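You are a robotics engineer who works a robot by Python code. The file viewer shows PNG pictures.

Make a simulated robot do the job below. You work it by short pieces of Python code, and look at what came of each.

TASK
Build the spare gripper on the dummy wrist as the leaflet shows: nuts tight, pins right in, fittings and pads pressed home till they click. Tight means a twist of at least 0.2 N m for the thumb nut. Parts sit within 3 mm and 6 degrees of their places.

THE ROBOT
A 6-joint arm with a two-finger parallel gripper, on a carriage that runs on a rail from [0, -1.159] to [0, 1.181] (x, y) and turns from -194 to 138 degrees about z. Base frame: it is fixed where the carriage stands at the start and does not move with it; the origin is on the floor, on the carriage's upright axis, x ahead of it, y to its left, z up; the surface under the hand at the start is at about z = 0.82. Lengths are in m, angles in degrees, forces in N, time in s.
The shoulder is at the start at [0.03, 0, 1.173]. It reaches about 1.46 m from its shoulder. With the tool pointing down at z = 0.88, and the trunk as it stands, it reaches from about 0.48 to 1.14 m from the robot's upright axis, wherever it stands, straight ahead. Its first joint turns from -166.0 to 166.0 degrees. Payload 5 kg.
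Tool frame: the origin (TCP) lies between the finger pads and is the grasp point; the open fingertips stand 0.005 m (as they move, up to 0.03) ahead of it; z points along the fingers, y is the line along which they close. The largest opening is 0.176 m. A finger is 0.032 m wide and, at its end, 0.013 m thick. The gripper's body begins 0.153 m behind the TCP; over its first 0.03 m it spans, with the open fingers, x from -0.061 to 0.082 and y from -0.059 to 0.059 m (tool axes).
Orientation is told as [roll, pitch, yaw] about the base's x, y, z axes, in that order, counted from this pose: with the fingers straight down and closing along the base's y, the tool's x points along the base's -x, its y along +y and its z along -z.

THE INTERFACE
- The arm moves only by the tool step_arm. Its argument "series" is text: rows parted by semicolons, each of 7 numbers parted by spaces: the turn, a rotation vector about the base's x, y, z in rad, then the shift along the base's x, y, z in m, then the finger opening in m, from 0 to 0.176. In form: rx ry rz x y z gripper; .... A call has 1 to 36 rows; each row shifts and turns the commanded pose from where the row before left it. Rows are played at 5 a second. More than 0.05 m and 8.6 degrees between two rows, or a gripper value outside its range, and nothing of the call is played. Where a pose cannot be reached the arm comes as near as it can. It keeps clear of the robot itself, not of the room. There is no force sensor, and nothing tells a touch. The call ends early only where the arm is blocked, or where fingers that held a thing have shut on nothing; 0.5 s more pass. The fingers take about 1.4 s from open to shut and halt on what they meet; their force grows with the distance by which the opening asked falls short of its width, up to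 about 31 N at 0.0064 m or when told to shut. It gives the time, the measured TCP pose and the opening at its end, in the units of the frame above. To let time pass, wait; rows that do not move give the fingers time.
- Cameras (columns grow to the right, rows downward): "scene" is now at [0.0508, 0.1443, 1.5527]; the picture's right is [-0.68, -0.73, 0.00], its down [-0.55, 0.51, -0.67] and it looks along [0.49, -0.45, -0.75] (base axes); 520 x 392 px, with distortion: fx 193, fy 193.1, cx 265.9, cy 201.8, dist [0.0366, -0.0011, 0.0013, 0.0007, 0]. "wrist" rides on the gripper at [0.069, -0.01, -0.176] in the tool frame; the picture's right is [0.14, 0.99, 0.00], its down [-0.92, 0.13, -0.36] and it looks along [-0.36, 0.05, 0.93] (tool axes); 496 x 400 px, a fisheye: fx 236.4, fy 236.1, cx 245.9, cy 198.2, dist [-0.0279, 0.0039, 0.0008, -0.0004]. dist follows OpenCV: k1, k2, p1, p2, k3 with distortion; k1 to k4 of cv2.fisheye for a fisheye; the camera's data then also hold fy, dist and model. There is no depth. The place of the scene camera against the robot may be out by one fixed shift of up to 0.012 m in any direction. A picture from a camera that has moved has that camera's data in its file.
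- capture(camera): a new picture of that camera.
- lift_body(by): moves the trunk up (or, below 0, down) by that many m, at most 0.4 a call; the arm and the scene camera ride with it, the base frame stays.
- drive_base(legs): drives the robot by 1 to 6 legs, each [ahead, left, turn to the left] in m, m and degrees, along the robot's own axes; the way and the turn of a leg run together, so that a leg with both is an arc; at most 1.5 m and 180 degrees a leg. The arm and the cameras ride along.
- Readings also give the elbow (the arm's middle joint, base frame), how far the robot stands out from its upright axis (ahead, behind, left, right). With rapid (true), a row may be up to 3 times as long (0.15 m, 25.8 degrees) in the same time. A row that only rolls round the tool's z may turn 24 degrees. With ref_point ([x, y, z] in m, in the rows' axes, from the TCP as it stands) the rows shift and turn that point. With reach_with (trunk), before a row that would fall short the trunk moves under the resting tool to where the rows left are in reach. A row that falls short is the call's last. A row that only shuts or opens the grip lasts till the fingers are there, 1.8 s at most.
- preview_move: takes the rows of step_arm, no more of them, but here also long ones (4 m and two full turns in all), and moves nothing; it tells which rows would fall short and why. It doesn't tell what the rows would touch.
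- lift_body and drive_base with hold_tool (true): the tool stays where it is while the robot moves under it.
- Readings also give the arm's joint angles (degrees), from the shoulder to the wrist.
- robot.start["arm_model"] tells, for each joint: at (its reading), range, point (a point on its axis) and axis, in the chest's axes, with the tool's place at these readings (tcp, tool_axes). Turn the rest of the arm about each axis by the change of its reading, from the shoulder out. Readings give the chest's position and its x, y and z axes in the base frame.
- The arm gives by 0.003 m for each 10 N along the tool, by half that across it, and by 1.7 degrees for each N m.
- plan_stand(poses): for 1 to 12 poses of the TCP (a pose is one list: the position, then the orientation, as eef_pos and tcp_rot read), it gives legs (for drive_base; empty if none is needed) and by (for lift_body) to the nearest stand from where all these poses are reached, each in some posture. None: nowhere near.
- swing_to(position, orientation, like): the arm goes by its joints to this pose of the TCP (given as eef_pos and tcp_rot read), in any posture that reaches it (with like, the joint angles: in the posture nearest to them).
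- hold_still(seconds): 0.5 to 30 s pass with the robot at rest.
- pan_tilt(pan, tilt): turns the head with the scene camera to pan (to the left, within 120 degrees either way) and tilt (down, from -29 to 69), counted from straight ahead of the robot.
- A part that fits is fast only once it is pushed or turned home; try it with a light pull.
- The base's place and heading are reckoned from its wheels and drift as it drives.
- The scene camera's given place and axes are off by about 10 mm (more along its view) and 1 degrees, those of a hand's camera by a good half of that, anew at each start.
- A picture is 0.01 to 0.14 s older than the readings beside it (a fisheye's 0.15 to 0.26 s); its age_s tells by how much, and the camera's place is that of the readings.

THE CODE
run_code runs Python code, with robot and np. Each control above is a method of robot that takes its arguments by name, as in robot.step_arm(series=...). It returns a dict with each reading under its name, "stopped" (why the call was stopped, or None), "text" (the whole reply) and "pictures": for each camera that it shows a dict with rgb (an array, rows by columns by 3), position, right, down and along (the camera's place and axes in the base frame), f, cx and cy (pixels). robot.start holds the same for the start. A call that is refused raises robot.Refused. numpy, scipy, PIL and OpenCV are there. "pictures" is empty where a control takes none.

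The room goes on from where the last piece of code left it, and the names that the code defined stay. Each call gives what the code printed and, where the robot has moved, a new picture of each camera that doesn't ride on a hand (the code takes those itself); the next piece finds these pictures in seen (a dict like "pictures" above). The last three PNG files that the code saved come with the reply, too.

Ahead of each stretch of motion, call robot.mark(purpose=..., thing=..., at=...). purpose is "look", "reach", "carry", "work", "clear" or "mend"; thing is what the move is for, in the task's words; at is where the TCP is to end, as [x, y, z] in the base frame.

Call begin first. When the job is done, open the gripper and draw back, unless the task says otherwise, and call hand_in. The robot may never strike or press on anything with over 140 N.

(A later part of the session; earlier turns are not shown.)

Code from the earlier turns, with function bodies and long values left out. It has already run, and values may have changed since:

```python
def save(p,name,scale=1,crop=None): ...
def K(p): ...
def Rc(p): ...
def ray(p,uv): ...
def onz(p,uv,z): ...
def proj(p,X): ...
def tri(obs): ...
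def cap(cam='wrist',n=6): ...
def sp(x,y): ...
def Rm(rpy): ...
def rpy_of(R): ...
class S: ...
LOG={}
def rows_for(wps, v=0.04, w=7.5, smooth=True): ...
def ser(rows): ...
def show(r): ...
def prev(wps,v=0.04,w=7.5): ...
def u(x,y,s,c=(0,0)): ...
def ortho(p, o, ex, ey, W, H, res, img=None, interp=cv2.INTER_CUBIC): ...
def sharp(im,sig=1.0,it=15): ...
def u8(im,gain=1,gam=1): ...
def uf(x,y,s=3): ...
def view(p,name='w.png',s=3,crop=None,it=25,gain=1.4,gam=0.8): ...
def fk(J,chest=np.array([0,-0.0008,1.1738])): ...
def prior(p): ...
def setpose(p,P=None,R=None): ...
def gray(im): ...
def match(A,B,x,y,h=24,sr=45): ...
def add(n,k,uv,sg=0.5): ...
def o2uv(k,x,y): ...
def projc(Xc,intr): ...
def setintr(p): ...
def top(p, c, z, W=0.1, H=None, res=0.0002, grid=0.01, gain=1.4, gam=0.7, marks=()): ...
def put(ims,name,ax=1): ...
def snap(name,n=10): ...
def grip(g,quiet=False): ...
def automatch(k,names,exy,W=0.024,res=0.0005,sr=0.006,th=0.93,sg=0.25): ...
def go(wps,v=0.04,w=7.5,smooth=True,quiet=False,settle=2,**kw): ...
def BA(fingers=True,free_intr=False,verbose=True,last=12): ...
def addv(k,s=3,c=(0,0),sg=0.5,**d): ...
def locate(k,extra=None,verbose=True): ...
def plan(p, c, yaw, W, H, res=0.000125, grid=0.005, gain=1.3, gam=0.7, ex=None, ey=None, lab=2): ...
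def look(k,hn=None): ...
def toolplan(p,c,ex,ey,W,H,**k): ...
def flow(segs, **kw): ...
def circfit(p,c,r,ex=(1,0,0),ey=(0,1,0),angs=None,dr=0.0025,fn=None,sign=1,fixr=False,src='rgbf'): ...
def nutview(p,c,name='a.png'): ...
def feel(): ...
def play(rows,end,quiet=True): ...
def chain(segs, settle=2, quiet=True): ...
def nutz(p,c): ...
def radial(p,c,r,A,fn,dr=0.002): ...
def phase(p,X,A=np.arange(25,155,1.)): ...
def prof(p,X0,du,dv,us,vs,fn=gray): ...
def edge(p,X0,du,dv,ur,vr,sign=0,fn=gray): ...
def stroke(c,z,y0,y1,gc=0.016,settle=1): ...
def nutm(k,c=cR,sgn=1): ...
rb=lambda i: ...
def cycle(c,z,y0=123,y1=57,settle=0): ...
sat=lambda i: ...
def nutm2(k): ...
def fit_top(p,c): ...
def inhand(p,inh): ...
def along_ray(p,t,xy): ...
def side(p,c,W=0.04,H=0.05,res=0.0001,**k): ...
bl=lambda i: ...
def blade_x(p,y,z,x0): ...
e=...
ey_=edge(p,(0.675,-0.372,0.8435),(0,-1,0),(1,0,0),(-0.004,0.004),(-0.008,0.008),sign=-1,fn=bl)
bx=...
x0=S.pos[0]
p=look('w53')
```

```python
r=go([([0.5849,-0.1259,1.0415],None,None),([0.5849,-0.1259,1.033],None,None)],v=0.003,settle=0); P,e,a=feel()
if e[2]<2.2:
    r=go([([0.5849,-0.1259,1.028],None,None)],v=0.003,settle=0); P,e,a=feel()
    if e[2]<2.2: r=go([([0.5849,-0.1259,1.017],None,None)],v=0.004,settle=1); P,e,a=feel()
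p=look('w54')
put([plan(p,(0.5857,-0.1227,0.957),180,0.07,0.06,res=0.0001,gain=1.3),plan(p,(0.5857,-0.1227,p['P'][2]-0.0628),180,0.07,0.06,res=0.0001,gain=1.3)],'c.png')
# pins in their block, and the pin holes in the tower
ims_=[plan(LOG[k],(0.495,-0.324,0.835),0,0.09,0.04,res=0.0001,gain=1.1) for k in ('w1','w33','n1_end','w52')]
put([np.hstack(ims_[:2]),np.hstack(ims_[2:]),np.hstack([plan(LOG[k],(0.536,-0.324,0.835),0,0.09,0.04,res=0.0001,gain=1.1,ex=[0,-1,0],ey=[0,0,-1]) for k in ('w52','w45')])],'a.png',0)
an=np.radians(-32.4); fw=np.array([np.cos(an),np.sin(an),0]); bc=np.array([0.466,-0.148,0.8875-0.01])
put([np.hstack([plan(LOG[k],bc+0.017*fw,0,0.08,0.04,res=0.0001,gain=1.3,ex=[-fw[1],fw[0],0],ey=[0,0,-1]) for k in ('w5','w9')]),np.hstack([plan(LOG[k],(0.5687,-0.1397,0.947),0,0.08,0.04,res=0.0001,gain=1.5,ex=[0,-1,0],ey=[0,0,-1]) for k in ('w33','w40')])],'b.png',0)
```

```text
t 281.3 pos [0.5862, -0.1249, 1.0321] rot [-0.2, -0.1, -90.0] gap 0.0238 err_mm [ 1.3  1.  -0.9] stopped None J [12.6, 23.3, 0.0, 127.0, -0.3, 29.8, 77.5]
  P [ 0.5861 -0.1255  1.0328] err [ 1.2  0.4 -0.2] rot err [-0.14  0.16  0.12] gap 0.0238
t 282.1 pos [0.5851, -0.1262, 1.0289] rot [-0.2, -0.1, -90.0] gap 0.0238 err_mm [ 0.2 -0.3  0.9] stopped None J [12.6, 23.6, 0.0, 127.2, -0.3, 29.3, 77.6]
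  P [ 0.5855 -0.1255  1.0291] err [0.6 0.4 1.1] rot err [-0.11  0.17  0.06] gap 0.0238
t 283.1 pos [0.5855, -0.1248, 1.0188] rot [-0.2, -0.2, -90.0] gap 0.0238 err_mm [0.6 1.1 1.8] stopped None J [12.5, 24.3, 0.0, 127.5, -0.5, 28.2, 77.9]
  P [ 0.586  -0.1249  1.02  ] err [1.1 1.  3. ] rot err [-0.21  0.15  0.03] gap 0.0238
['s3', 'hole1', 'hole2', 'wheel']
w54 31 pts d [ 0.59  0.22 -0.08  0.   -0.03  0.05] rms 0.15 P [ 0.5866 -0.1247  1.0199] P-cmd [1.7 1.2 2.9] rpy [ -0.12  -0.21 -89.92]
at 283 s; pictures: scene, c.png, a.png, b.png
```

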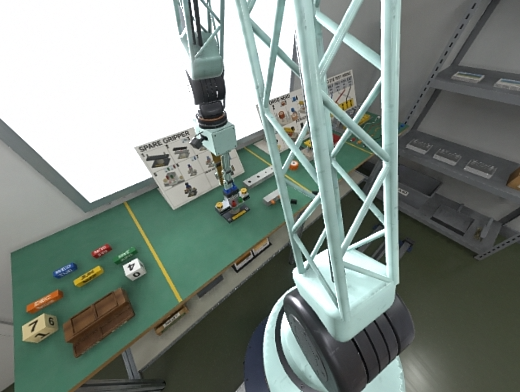

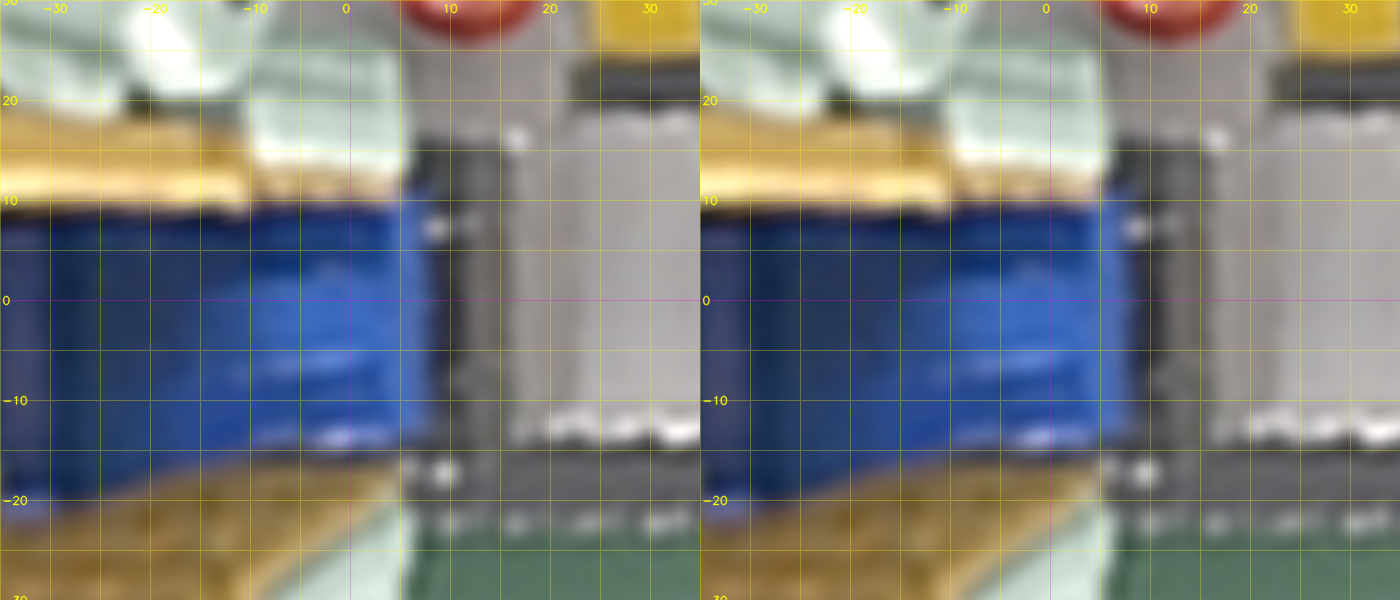

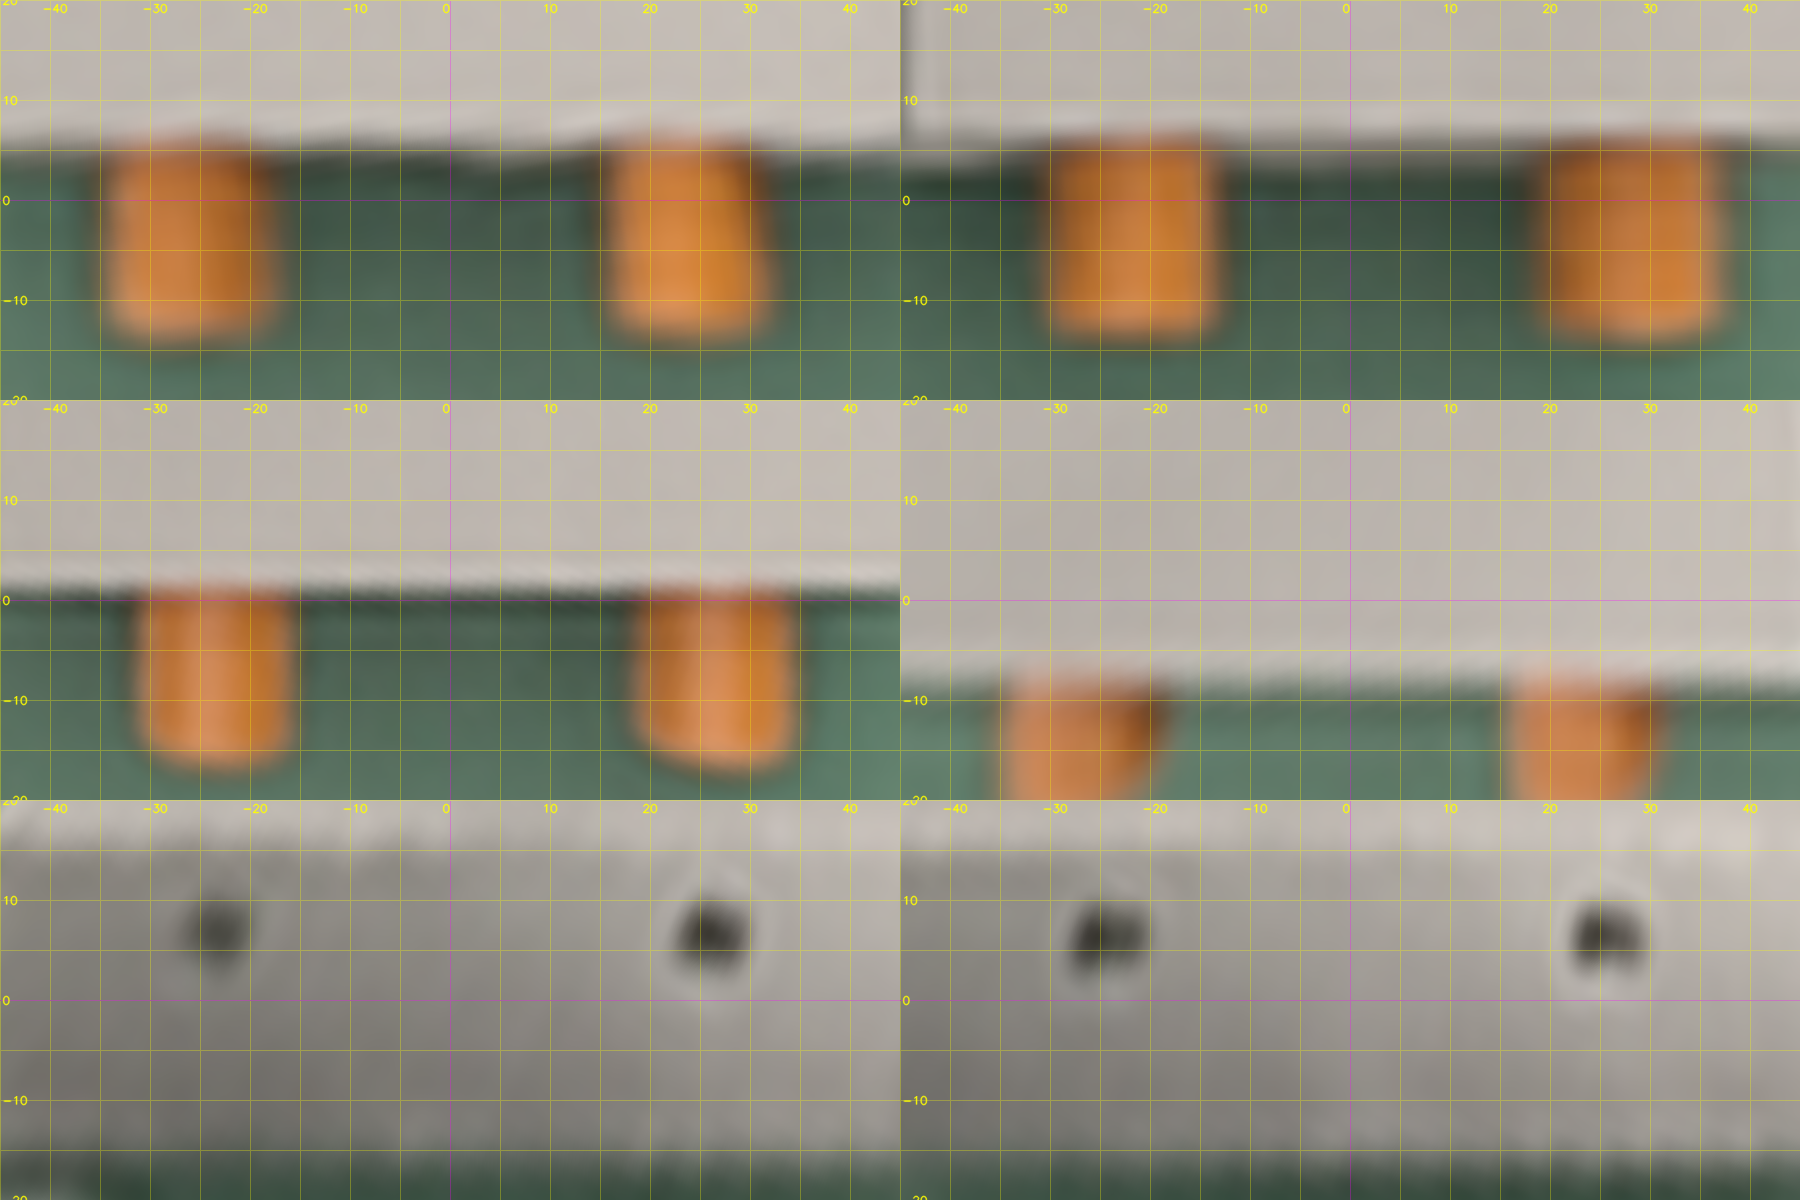

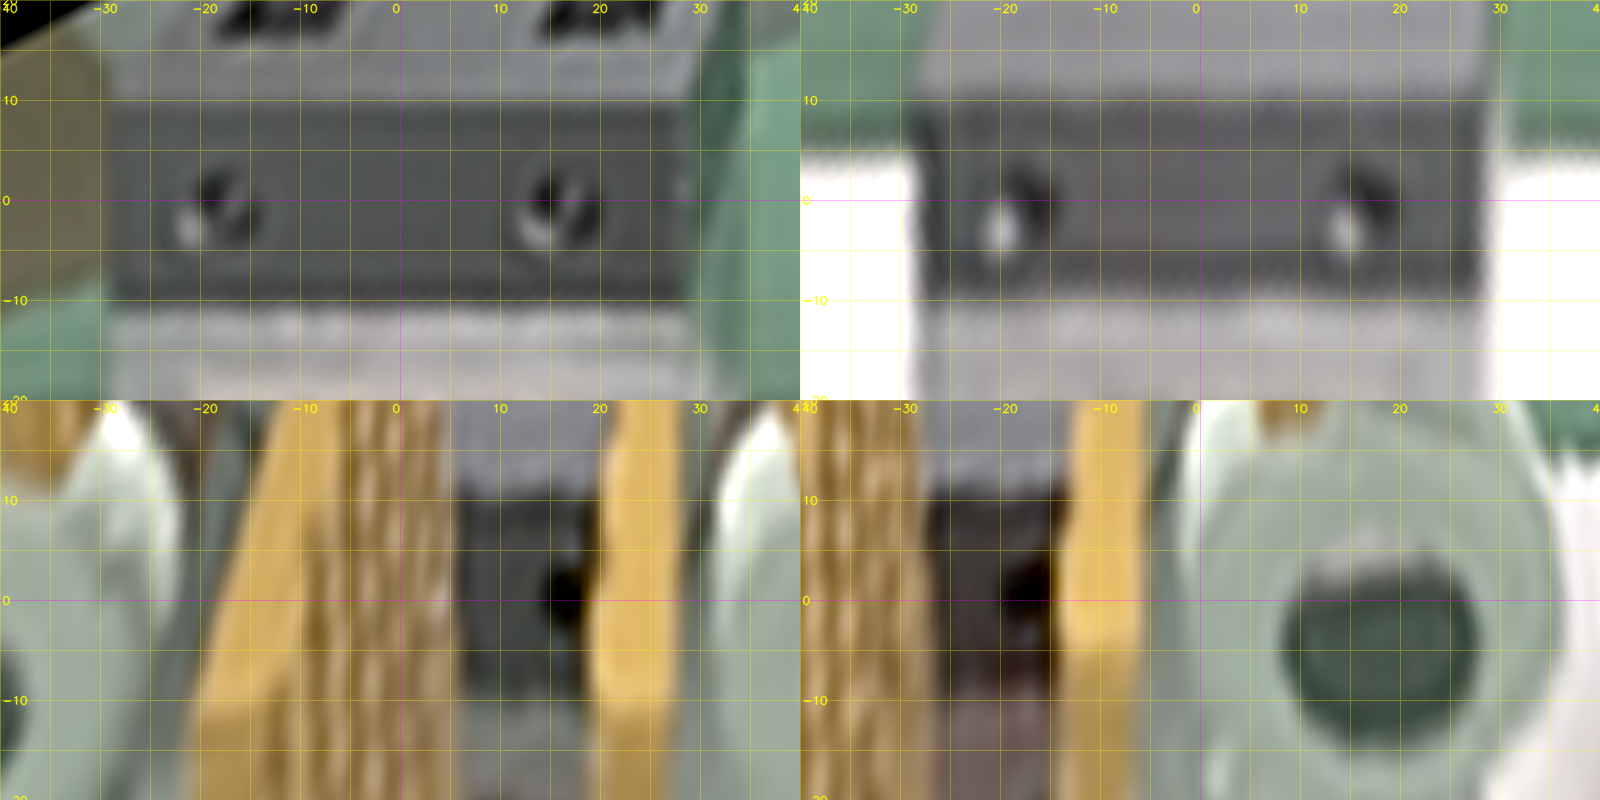

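```python
robot.mark(purpose='clear',thing='second blue finger',at=[0.585,-0.126,1.062])
chain([([([0.5852,-0.1255,1.0195],None,None)],0.004,10,False),('g',0.036),([([0.5852,-0.1255,1.06],None,None)],0.022,8,True)],settle=0)
robot.mark(purpose='reach',thing='pin',at=[0.4825,-0.2998,0.8635])
r=go([([0.50,-0.21,1.055],[0,0,-45],0.032),([0.482,-0.30,0.97],[0,0,0],0.03),([0.482,-0.3003,0.895],None,None)],v=0.03,w=8.4,settle=3)
p=look('w55'); view(p)
put([plan(p,(0.495,-0.2998,0.8404),0,0.07,0.06,res=0.0001,gain=1.1),plan(p,(0.518,-0.324,0.850),0,0.11,0.06,res=0.0001,gain=1.1)],'a.png')
```

```text
t 288.4 pos [0.4818, -0.2991, 0.8958] rot [0.0, 0.1, -0.1] gap 0.0298 err_mm [-0.2  1.2  0.8] stopped None J [33.5, 34.8, 0.0, 134.0, -0.5, 11.2, -33.0]
['hole1', 'wheel']
w55 9 pts d [-0.19  0.49 -0.27 -0.01  0.06  0.12] rms 0.16 P [ 0.482  -0.2996  0.8958] P-cmd [-0.   0.7  0.8] rpy [-0.01  0.11  0.07]
at 288 s; pictures: scene, w.png, a.png
```

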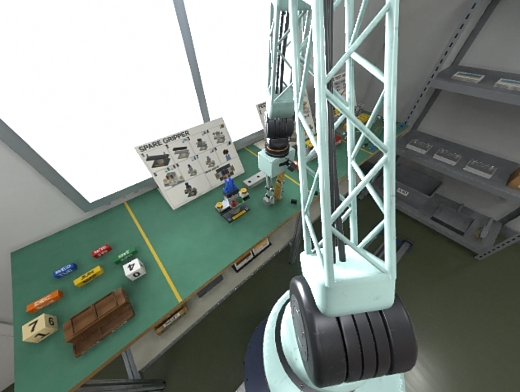

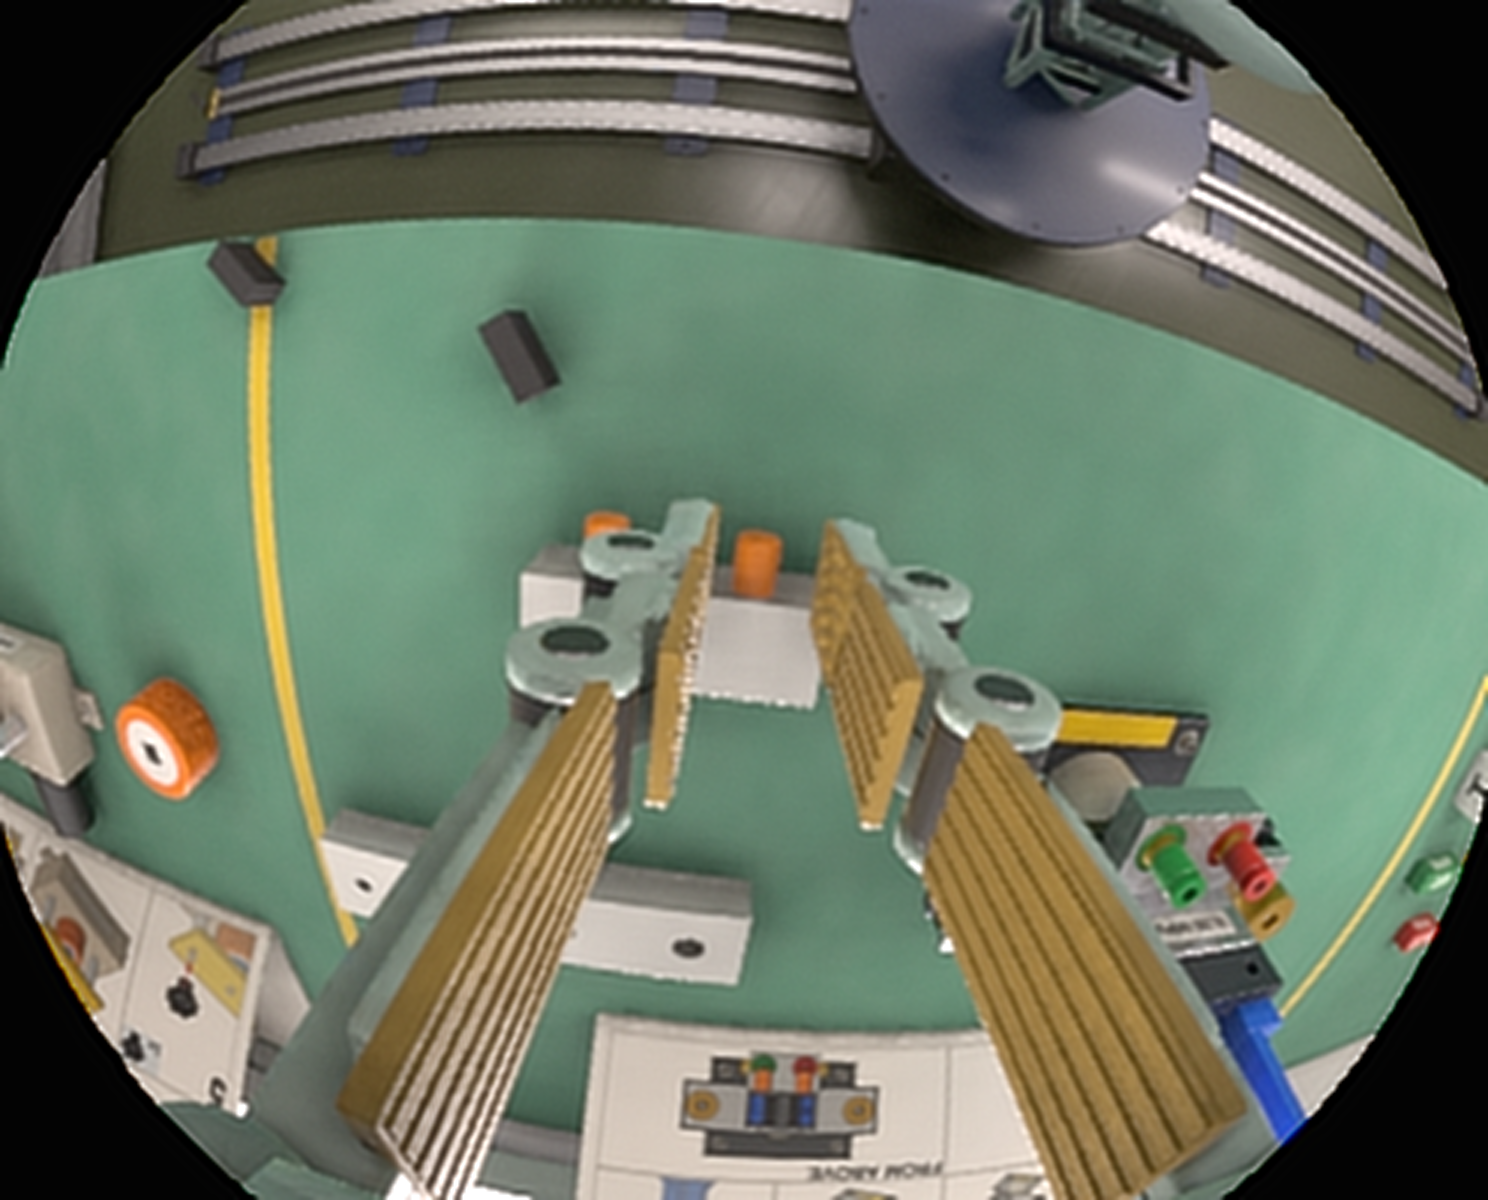

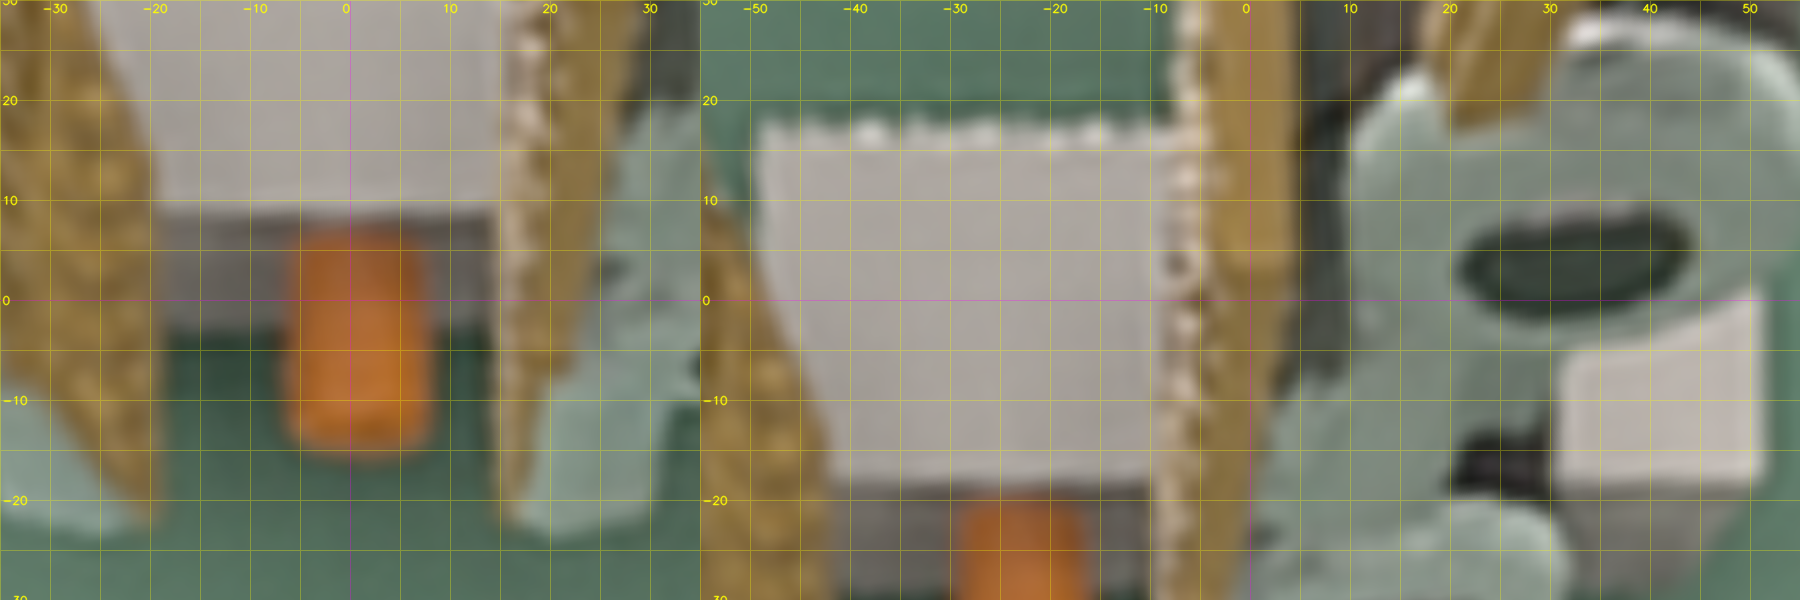

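```python
def head_y(p,x,y0,z):
    a=edge(p,(x,y0,z),(0,1,0),(1,0,0),(0.004,0.011),(-0.005,0.005),sign=-1,fn=lambda i:i[...,0]-i[...,1]); b=edge(p,(x,y0,z),(0,1,0),(1,0,0),(-0.011,-0.004),(-0.005,0.005),sign=1,fn=lambda i:i[...,0]-i[...,1]); return y0+(a+b)/2,a-b
r=go([([0.482,-0.3012,0.885],None,0.027),([0.482,-0.3012,0.863],None,None)],v=0.012,settle=2)
p=look('w56'); hy=head_y(p,0.489,-0.3004,0.8404); print(hy)
if abs(hy[0]-p['P'][1])<0.001 and abs(hy[1]-0.015)<0.002 and abs(p['P'][2]-0.863)<0.002:
    chain([('g',0.005)],settle=1); feel(); p=look('w57')
    robot.mark(purpose='carry',thing='pin',at=[0.551,-0.1567,0.9705])
    r=go([([0.437,-0.3012,0.863],None,None)],v=0.008,settle=3); p=look('w58')
    put([plan(LOG[k],LOG[k]['P']+[0.025,0,-0.023],0,0.05,0.09,res=0.0001,gain=1.3) for k in('w56','w57','w58')],'a.png')
view(p)
```

```text
t 289.7 pos [0.482, -0.3, 0.8635] rot [0.0, 0.1, -0.1] gap 0.0268 err_mm [0.  1.2 0.5] stopped None J [33.5, 38.1, 0.0, 134.2, -0.8, 7.7, -32.7]
['hole1', 'wheel']
w56 5 pts d [-0.11  0.18 -0.65  0.02  0.09 -0.01] rms 0.18 P [ 0.4826 -0.3003  0.8632] P-cmd [0.6 0.9 0.2] rpy [-0.04  0.16 -0.06]
(np.float64(-0.2998900000000001), np.float64(0.014220000000000187))
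  P [ 0.4826 -0.3     0.8638] err [0.6 1.2 0.8] rot err [-0.01  0.1  -0.03] gap 0.0136
['hole1', 'wheel']
w57 5 pts d [-0.26  0.12 -0.41  0.    0.06  0.01] rms 0.07 P [ 0.4823 -0.2999  0.8634] P-cmd [0.3 1.3 0.4] rpy [-0.01  0.16 -0.01]
t 292.8 pos [0.4378, -0.3012, 0.8637] rot [0.0, 0.1, -0.1] gap 0.0136 err_mm [0.8 0.  0.7] stopped None J [36.4, 37.4, 0.0, 138.7, -1.8, 4.0, -34.6]
['wheel']
w58 2 pts d [-0.12  0.08 -0.07  0.    0.01  0.02] rms 0.06 P [ 0.4372 -0.3011  0.8632] P-cmd [0.2 0.1 0.2] rpy [-0.05  0.15 -0.01]
at 293 s; pictures: scene, a.png, w.png
```

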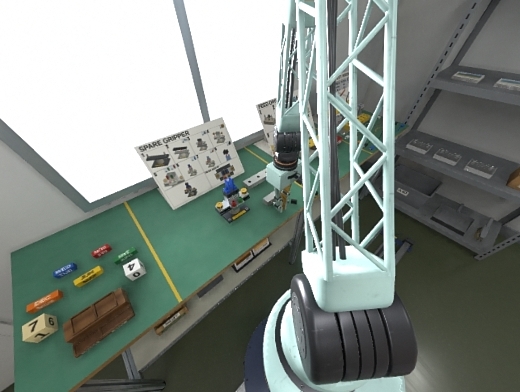

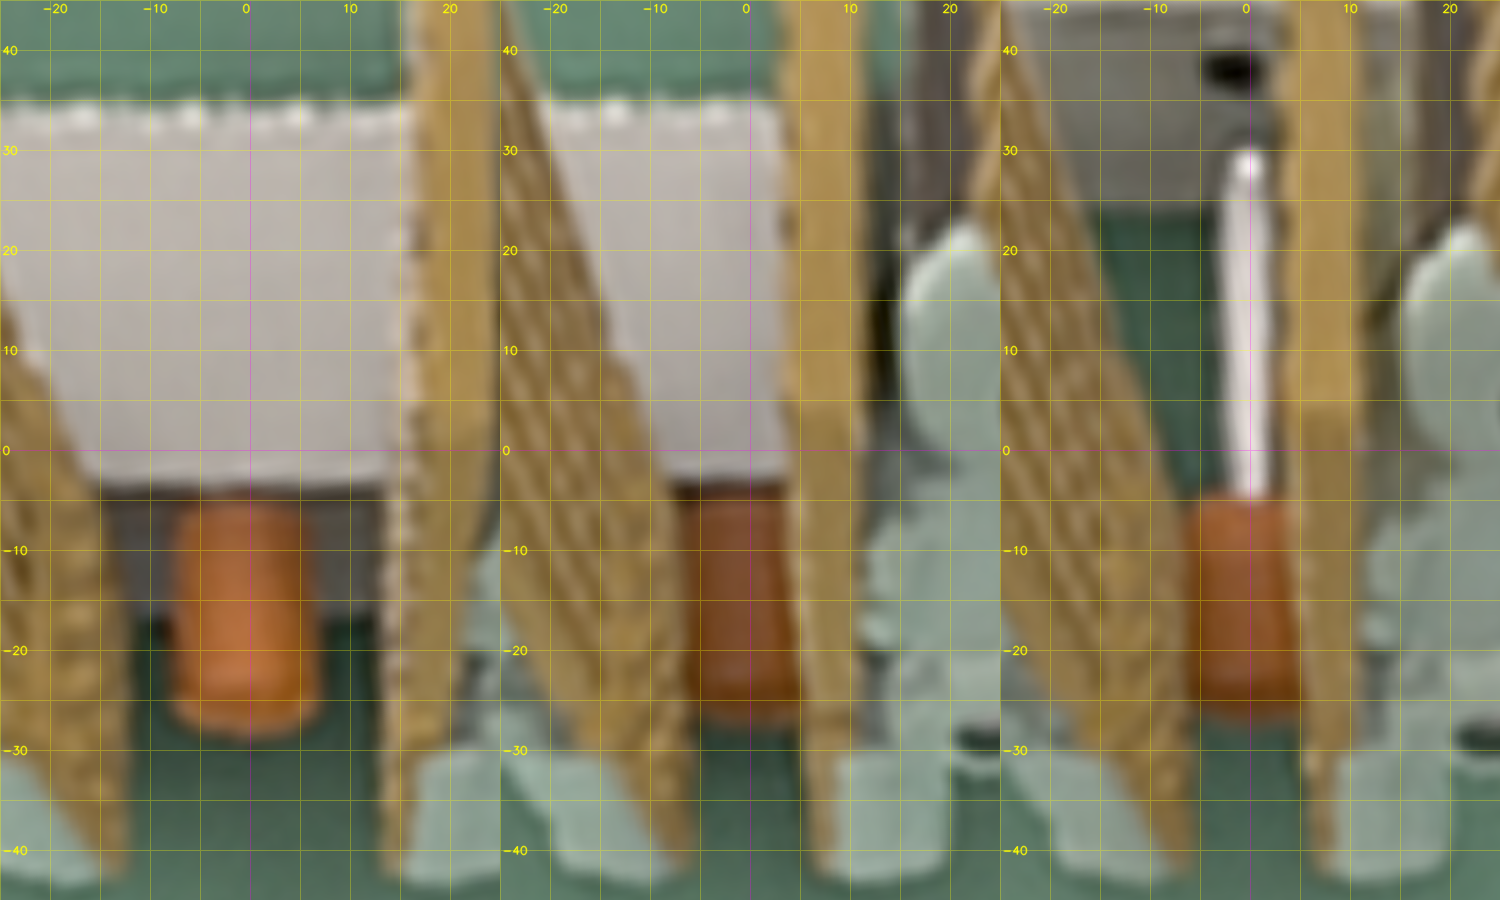

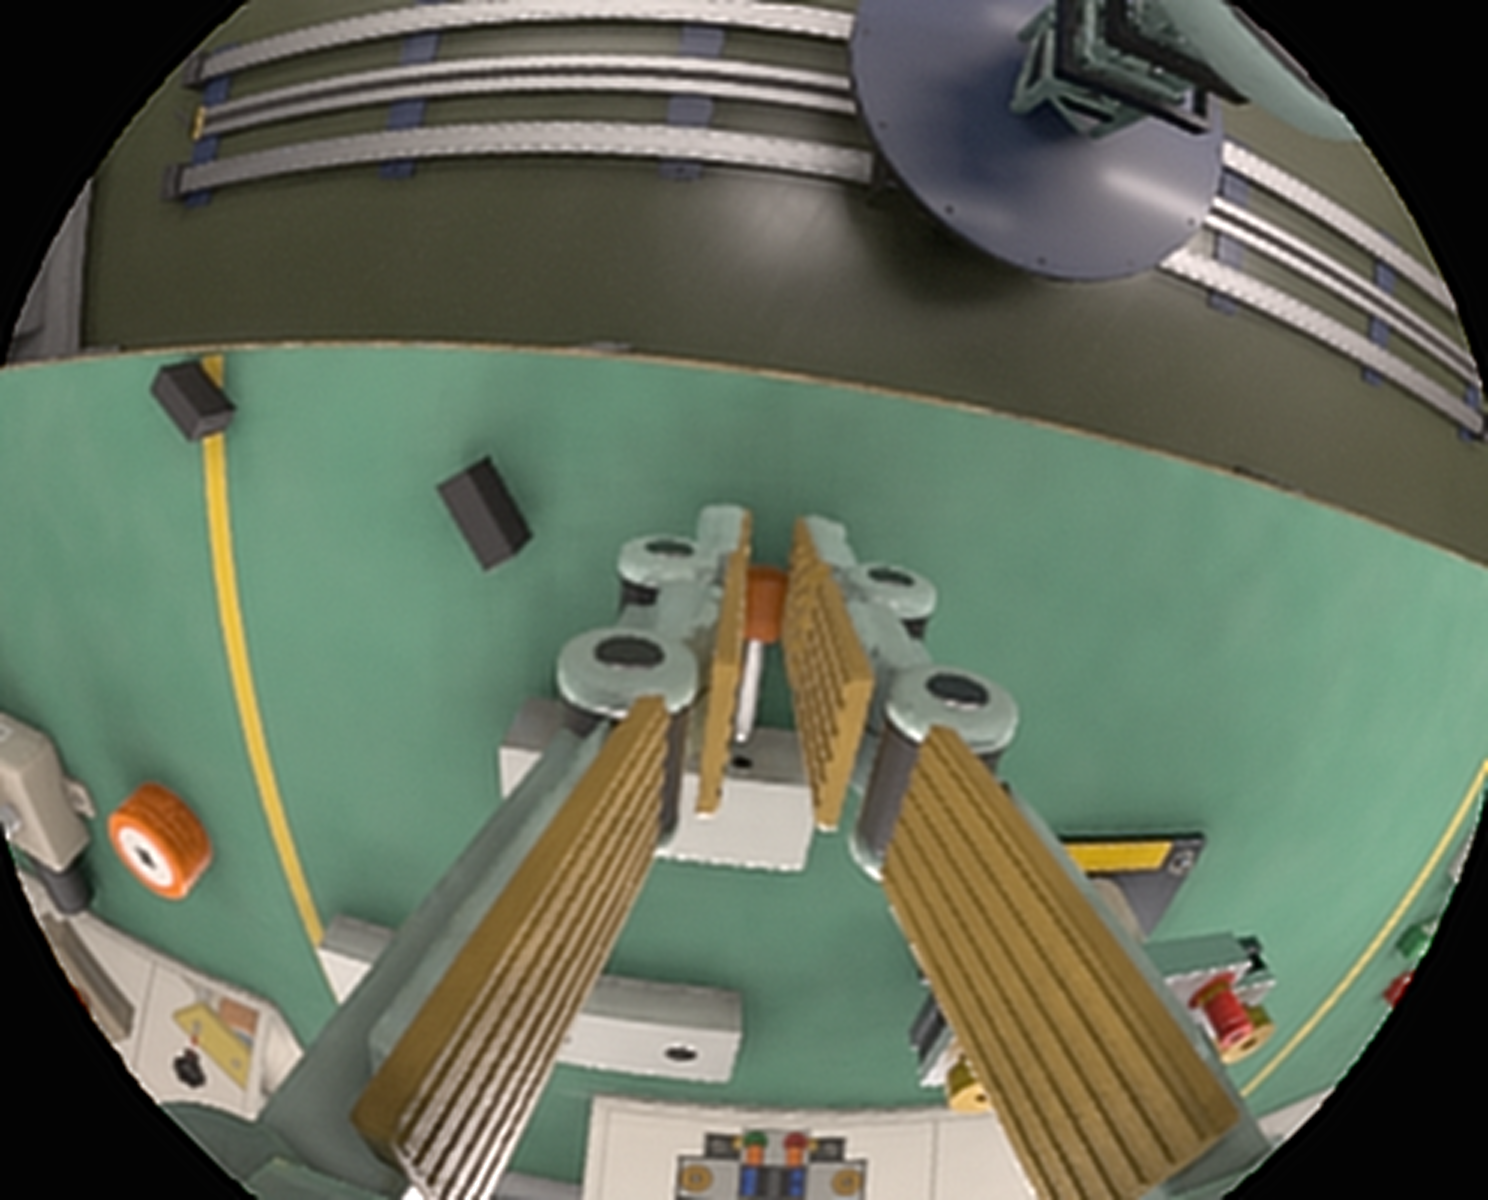

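```python
r=go([([0.437,-0.298,0.89],None,None),([0.47,-0.19,0.968],None,None),([0.495,-0.1578,0.970],None,None),([0.5095,-0.1578,0.970],None,None)],v=0.022,settle=3)
HN=['s1','s2','s3','s4','hole1','hole2','wheel','NR']
p=look('w59'); view(p)
def pinview(p,yh,name='a.png'):
    put([plan(p,(0.5687-0.02,yh,p['P'][2]-0.023),0,0.05,0.09,res=0.0001,gain=1.3),plan(p,(0.5687,yh,0.9473),0,0.05,0.09,res=0.0001,gain=1.8,gam=0.6,ex=[0,-1,0],ey=[0,0,-1])],name)
pinview(p,-0.1567)
```

```text
t 295.7 pos [0.5104, -0.156, 0.9705] rot [0.0, 0.1, -0.2] gap 0.0136 err_mm [0.9 1.8 0.5] stopped None J [18.0, 25.7, 0.0, 136.9, -0.2, 17.5, -17.7]
['hole1', 'hole2', 'wheel']
w59 19 pts d [ 0.09  0.14 -0.13 -0.01  0.01  0.04] rms 0.11 P [ 0.5106 -0.1566  0.9708] P-cmd [1.1 1.2 0.8] rpy [-0.03  0.16 -0.09]
at 296 s; pictures: scene, w.png, a.png
```

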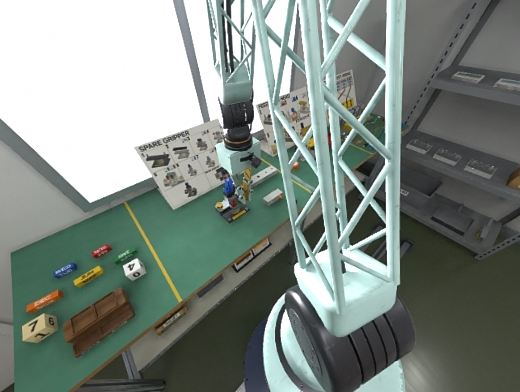

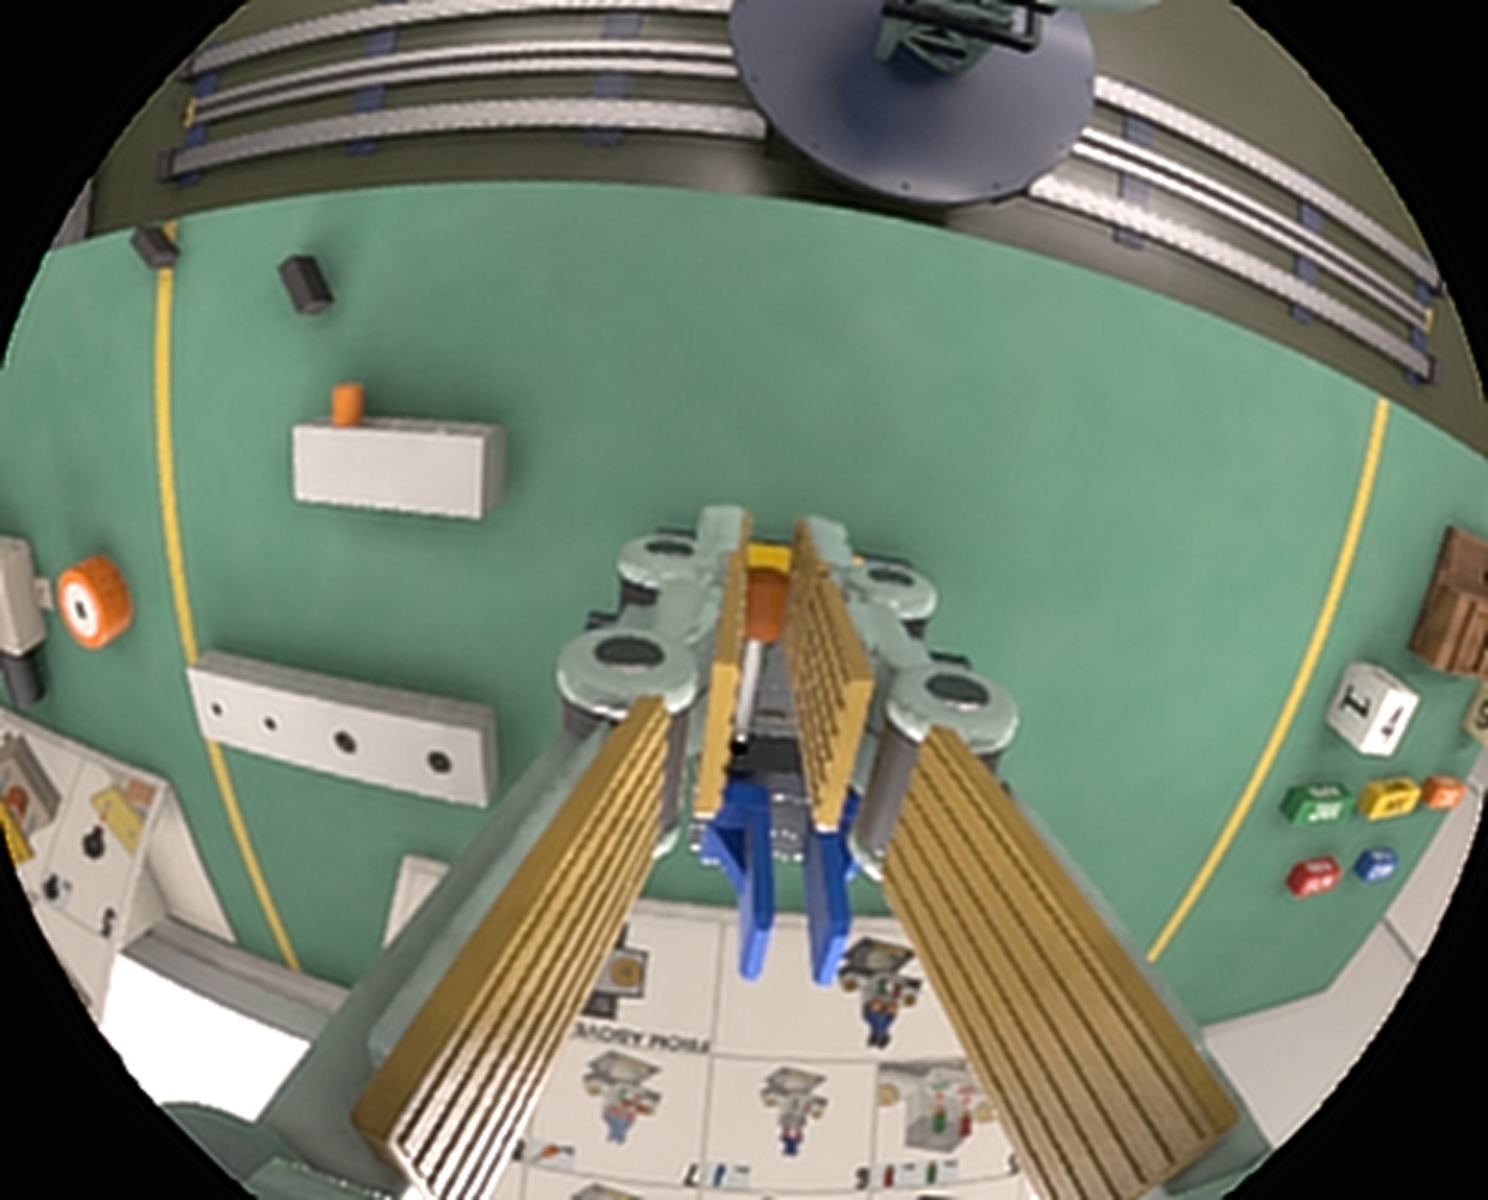

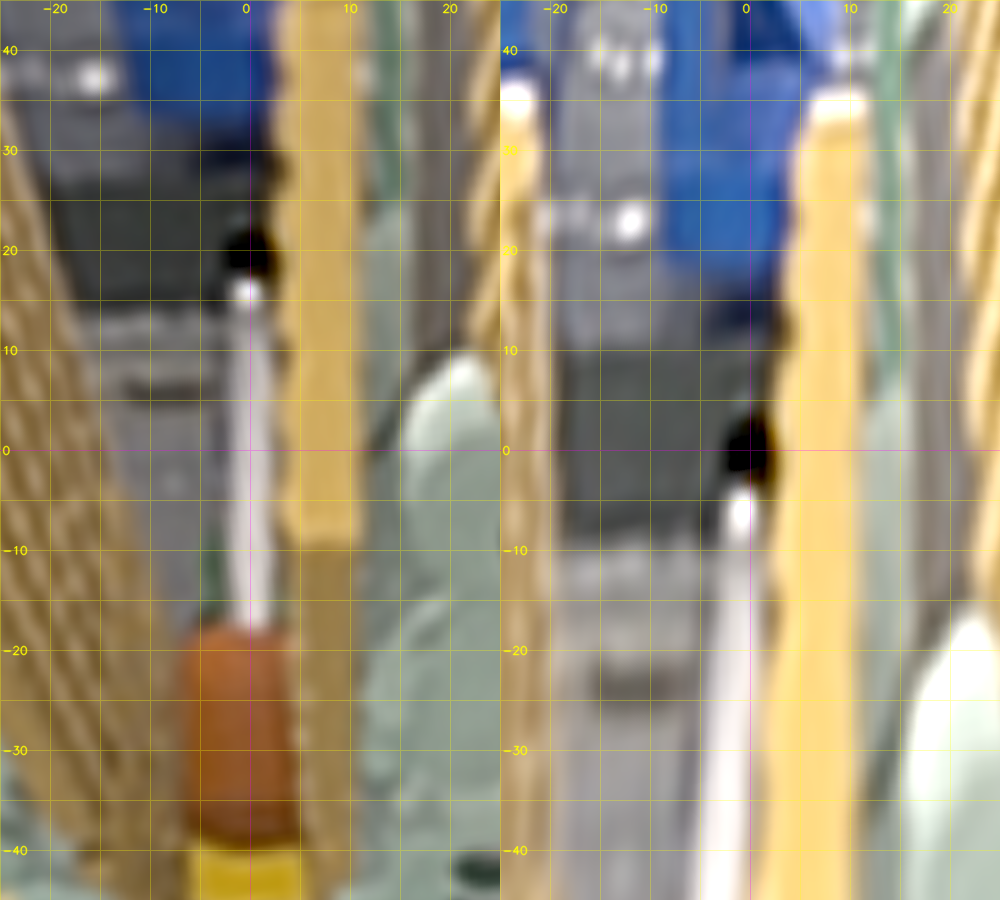

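```python
robot.mark(purpose='work',thing='pin',at=[0.551,-0.1567,0.9705])
def feed(y,z,xs,lim=2.6,v=0.003):
    for x in xs:
        r=go([([x,y,z],None,None)],v=v,settle=0,quiet=True,smooth=False); P,e,a=feel()
        if e[0]>lim or r['stopped']: return False
    return True
ok=feed(-0.1580,0.9699,[0.5165,0.526,0.538]); print(ok)
p=look('w60'); pinview(p,-0.1567)
```

```text
P [ 0.517  -0.157   0.9705] err [0.5 1.  0.6] rot err [-0.06  0.17 -0.04] gap 0.0136
  P [ 0.5259 -0.1577  0.9706] err [-0.1  0.3  0.7] rot err [-0.04  0.17 -0.08] gap 0.0136
  P [ 0.5385 -0.1573  0.9711] err [0.5 0.7 1.2] rot err [-0.1   0.18 -0.02] gap 0.0136
True
['hole1', 'hole2', 'wheel']
w60 14 pts d [-0.38  0.31 -0.46  0.02  0.07 -0.03] rms 0.09 P [ 0.5382 -0.157   0.9706] P-cmd [0.2 1.  0.7] rpy [-0.09  0.25 -0.05]
at 299 s; pictures: scene, a.png
```

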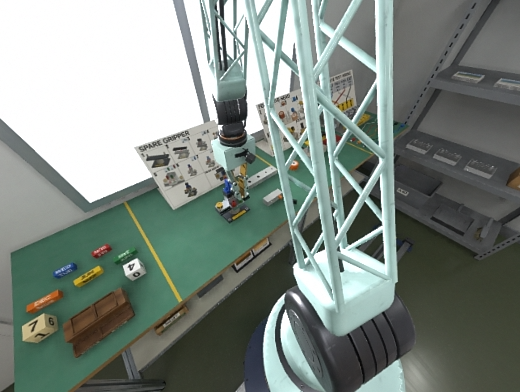

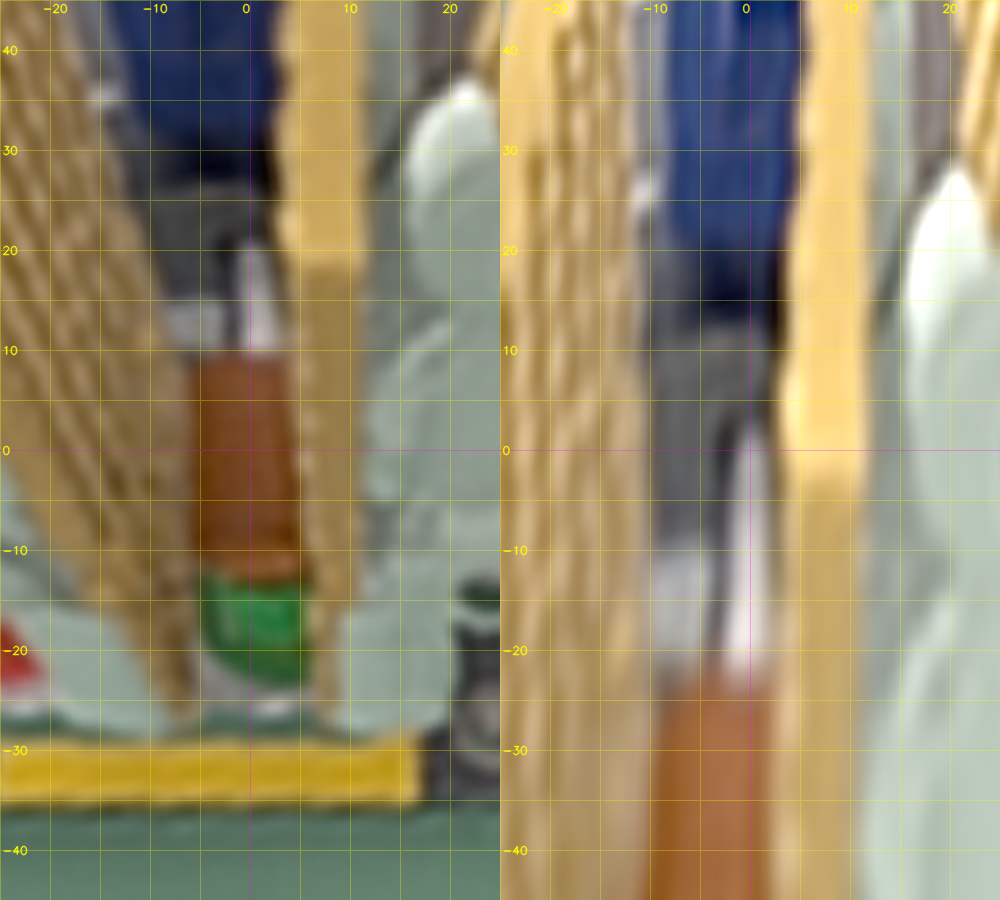

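```python
def feed(y,z,xs,lim=1.8,v=0.003):
    for x in xs:
        r=go([([x,y,z],None,None)],v=v,settle=0,quiet=True,smooth=False); P,e,a=feel()
        if e[0]<-lim or r['stopped']: return False
    return True
ok=feed(-0.1580,0.9699,[0.546,0.5535]); print(ok)
p=look('w61'); pinview(p,-0.1567)
put([plan(LOG[k],LOG[k]['P']+[0.025,0,-0.023],0,0.05,0.09,res=0.0001,gain=1.5) for k in('w57','w60','w61')],'b.png')
```

```text
P [ 0.5468 -0.157   0.9703] err [0.8 1.  0.4] rot err [-0.03  0.17 -0.08] gap 0.0136
  P [ 0.5509 -0.1573  0.971 ] err [-2.6  0.7  1.1] rot err [-0.02  0.47 -0.12] gap 0.0136
False
['s4', 'hole1', 'hole2', 'wheel']
w61 15 pts d [ 0.47  0.5   0.32  0.01 -0.07  0.02] rms 0.1 P [ 0.5514 -0.1568  0.9713] P-cmd [-2.1  1.2  1.4] rpy [-0.   0.4 -0.1]
at 301 s; pictures: scene, a.png, b.png
```

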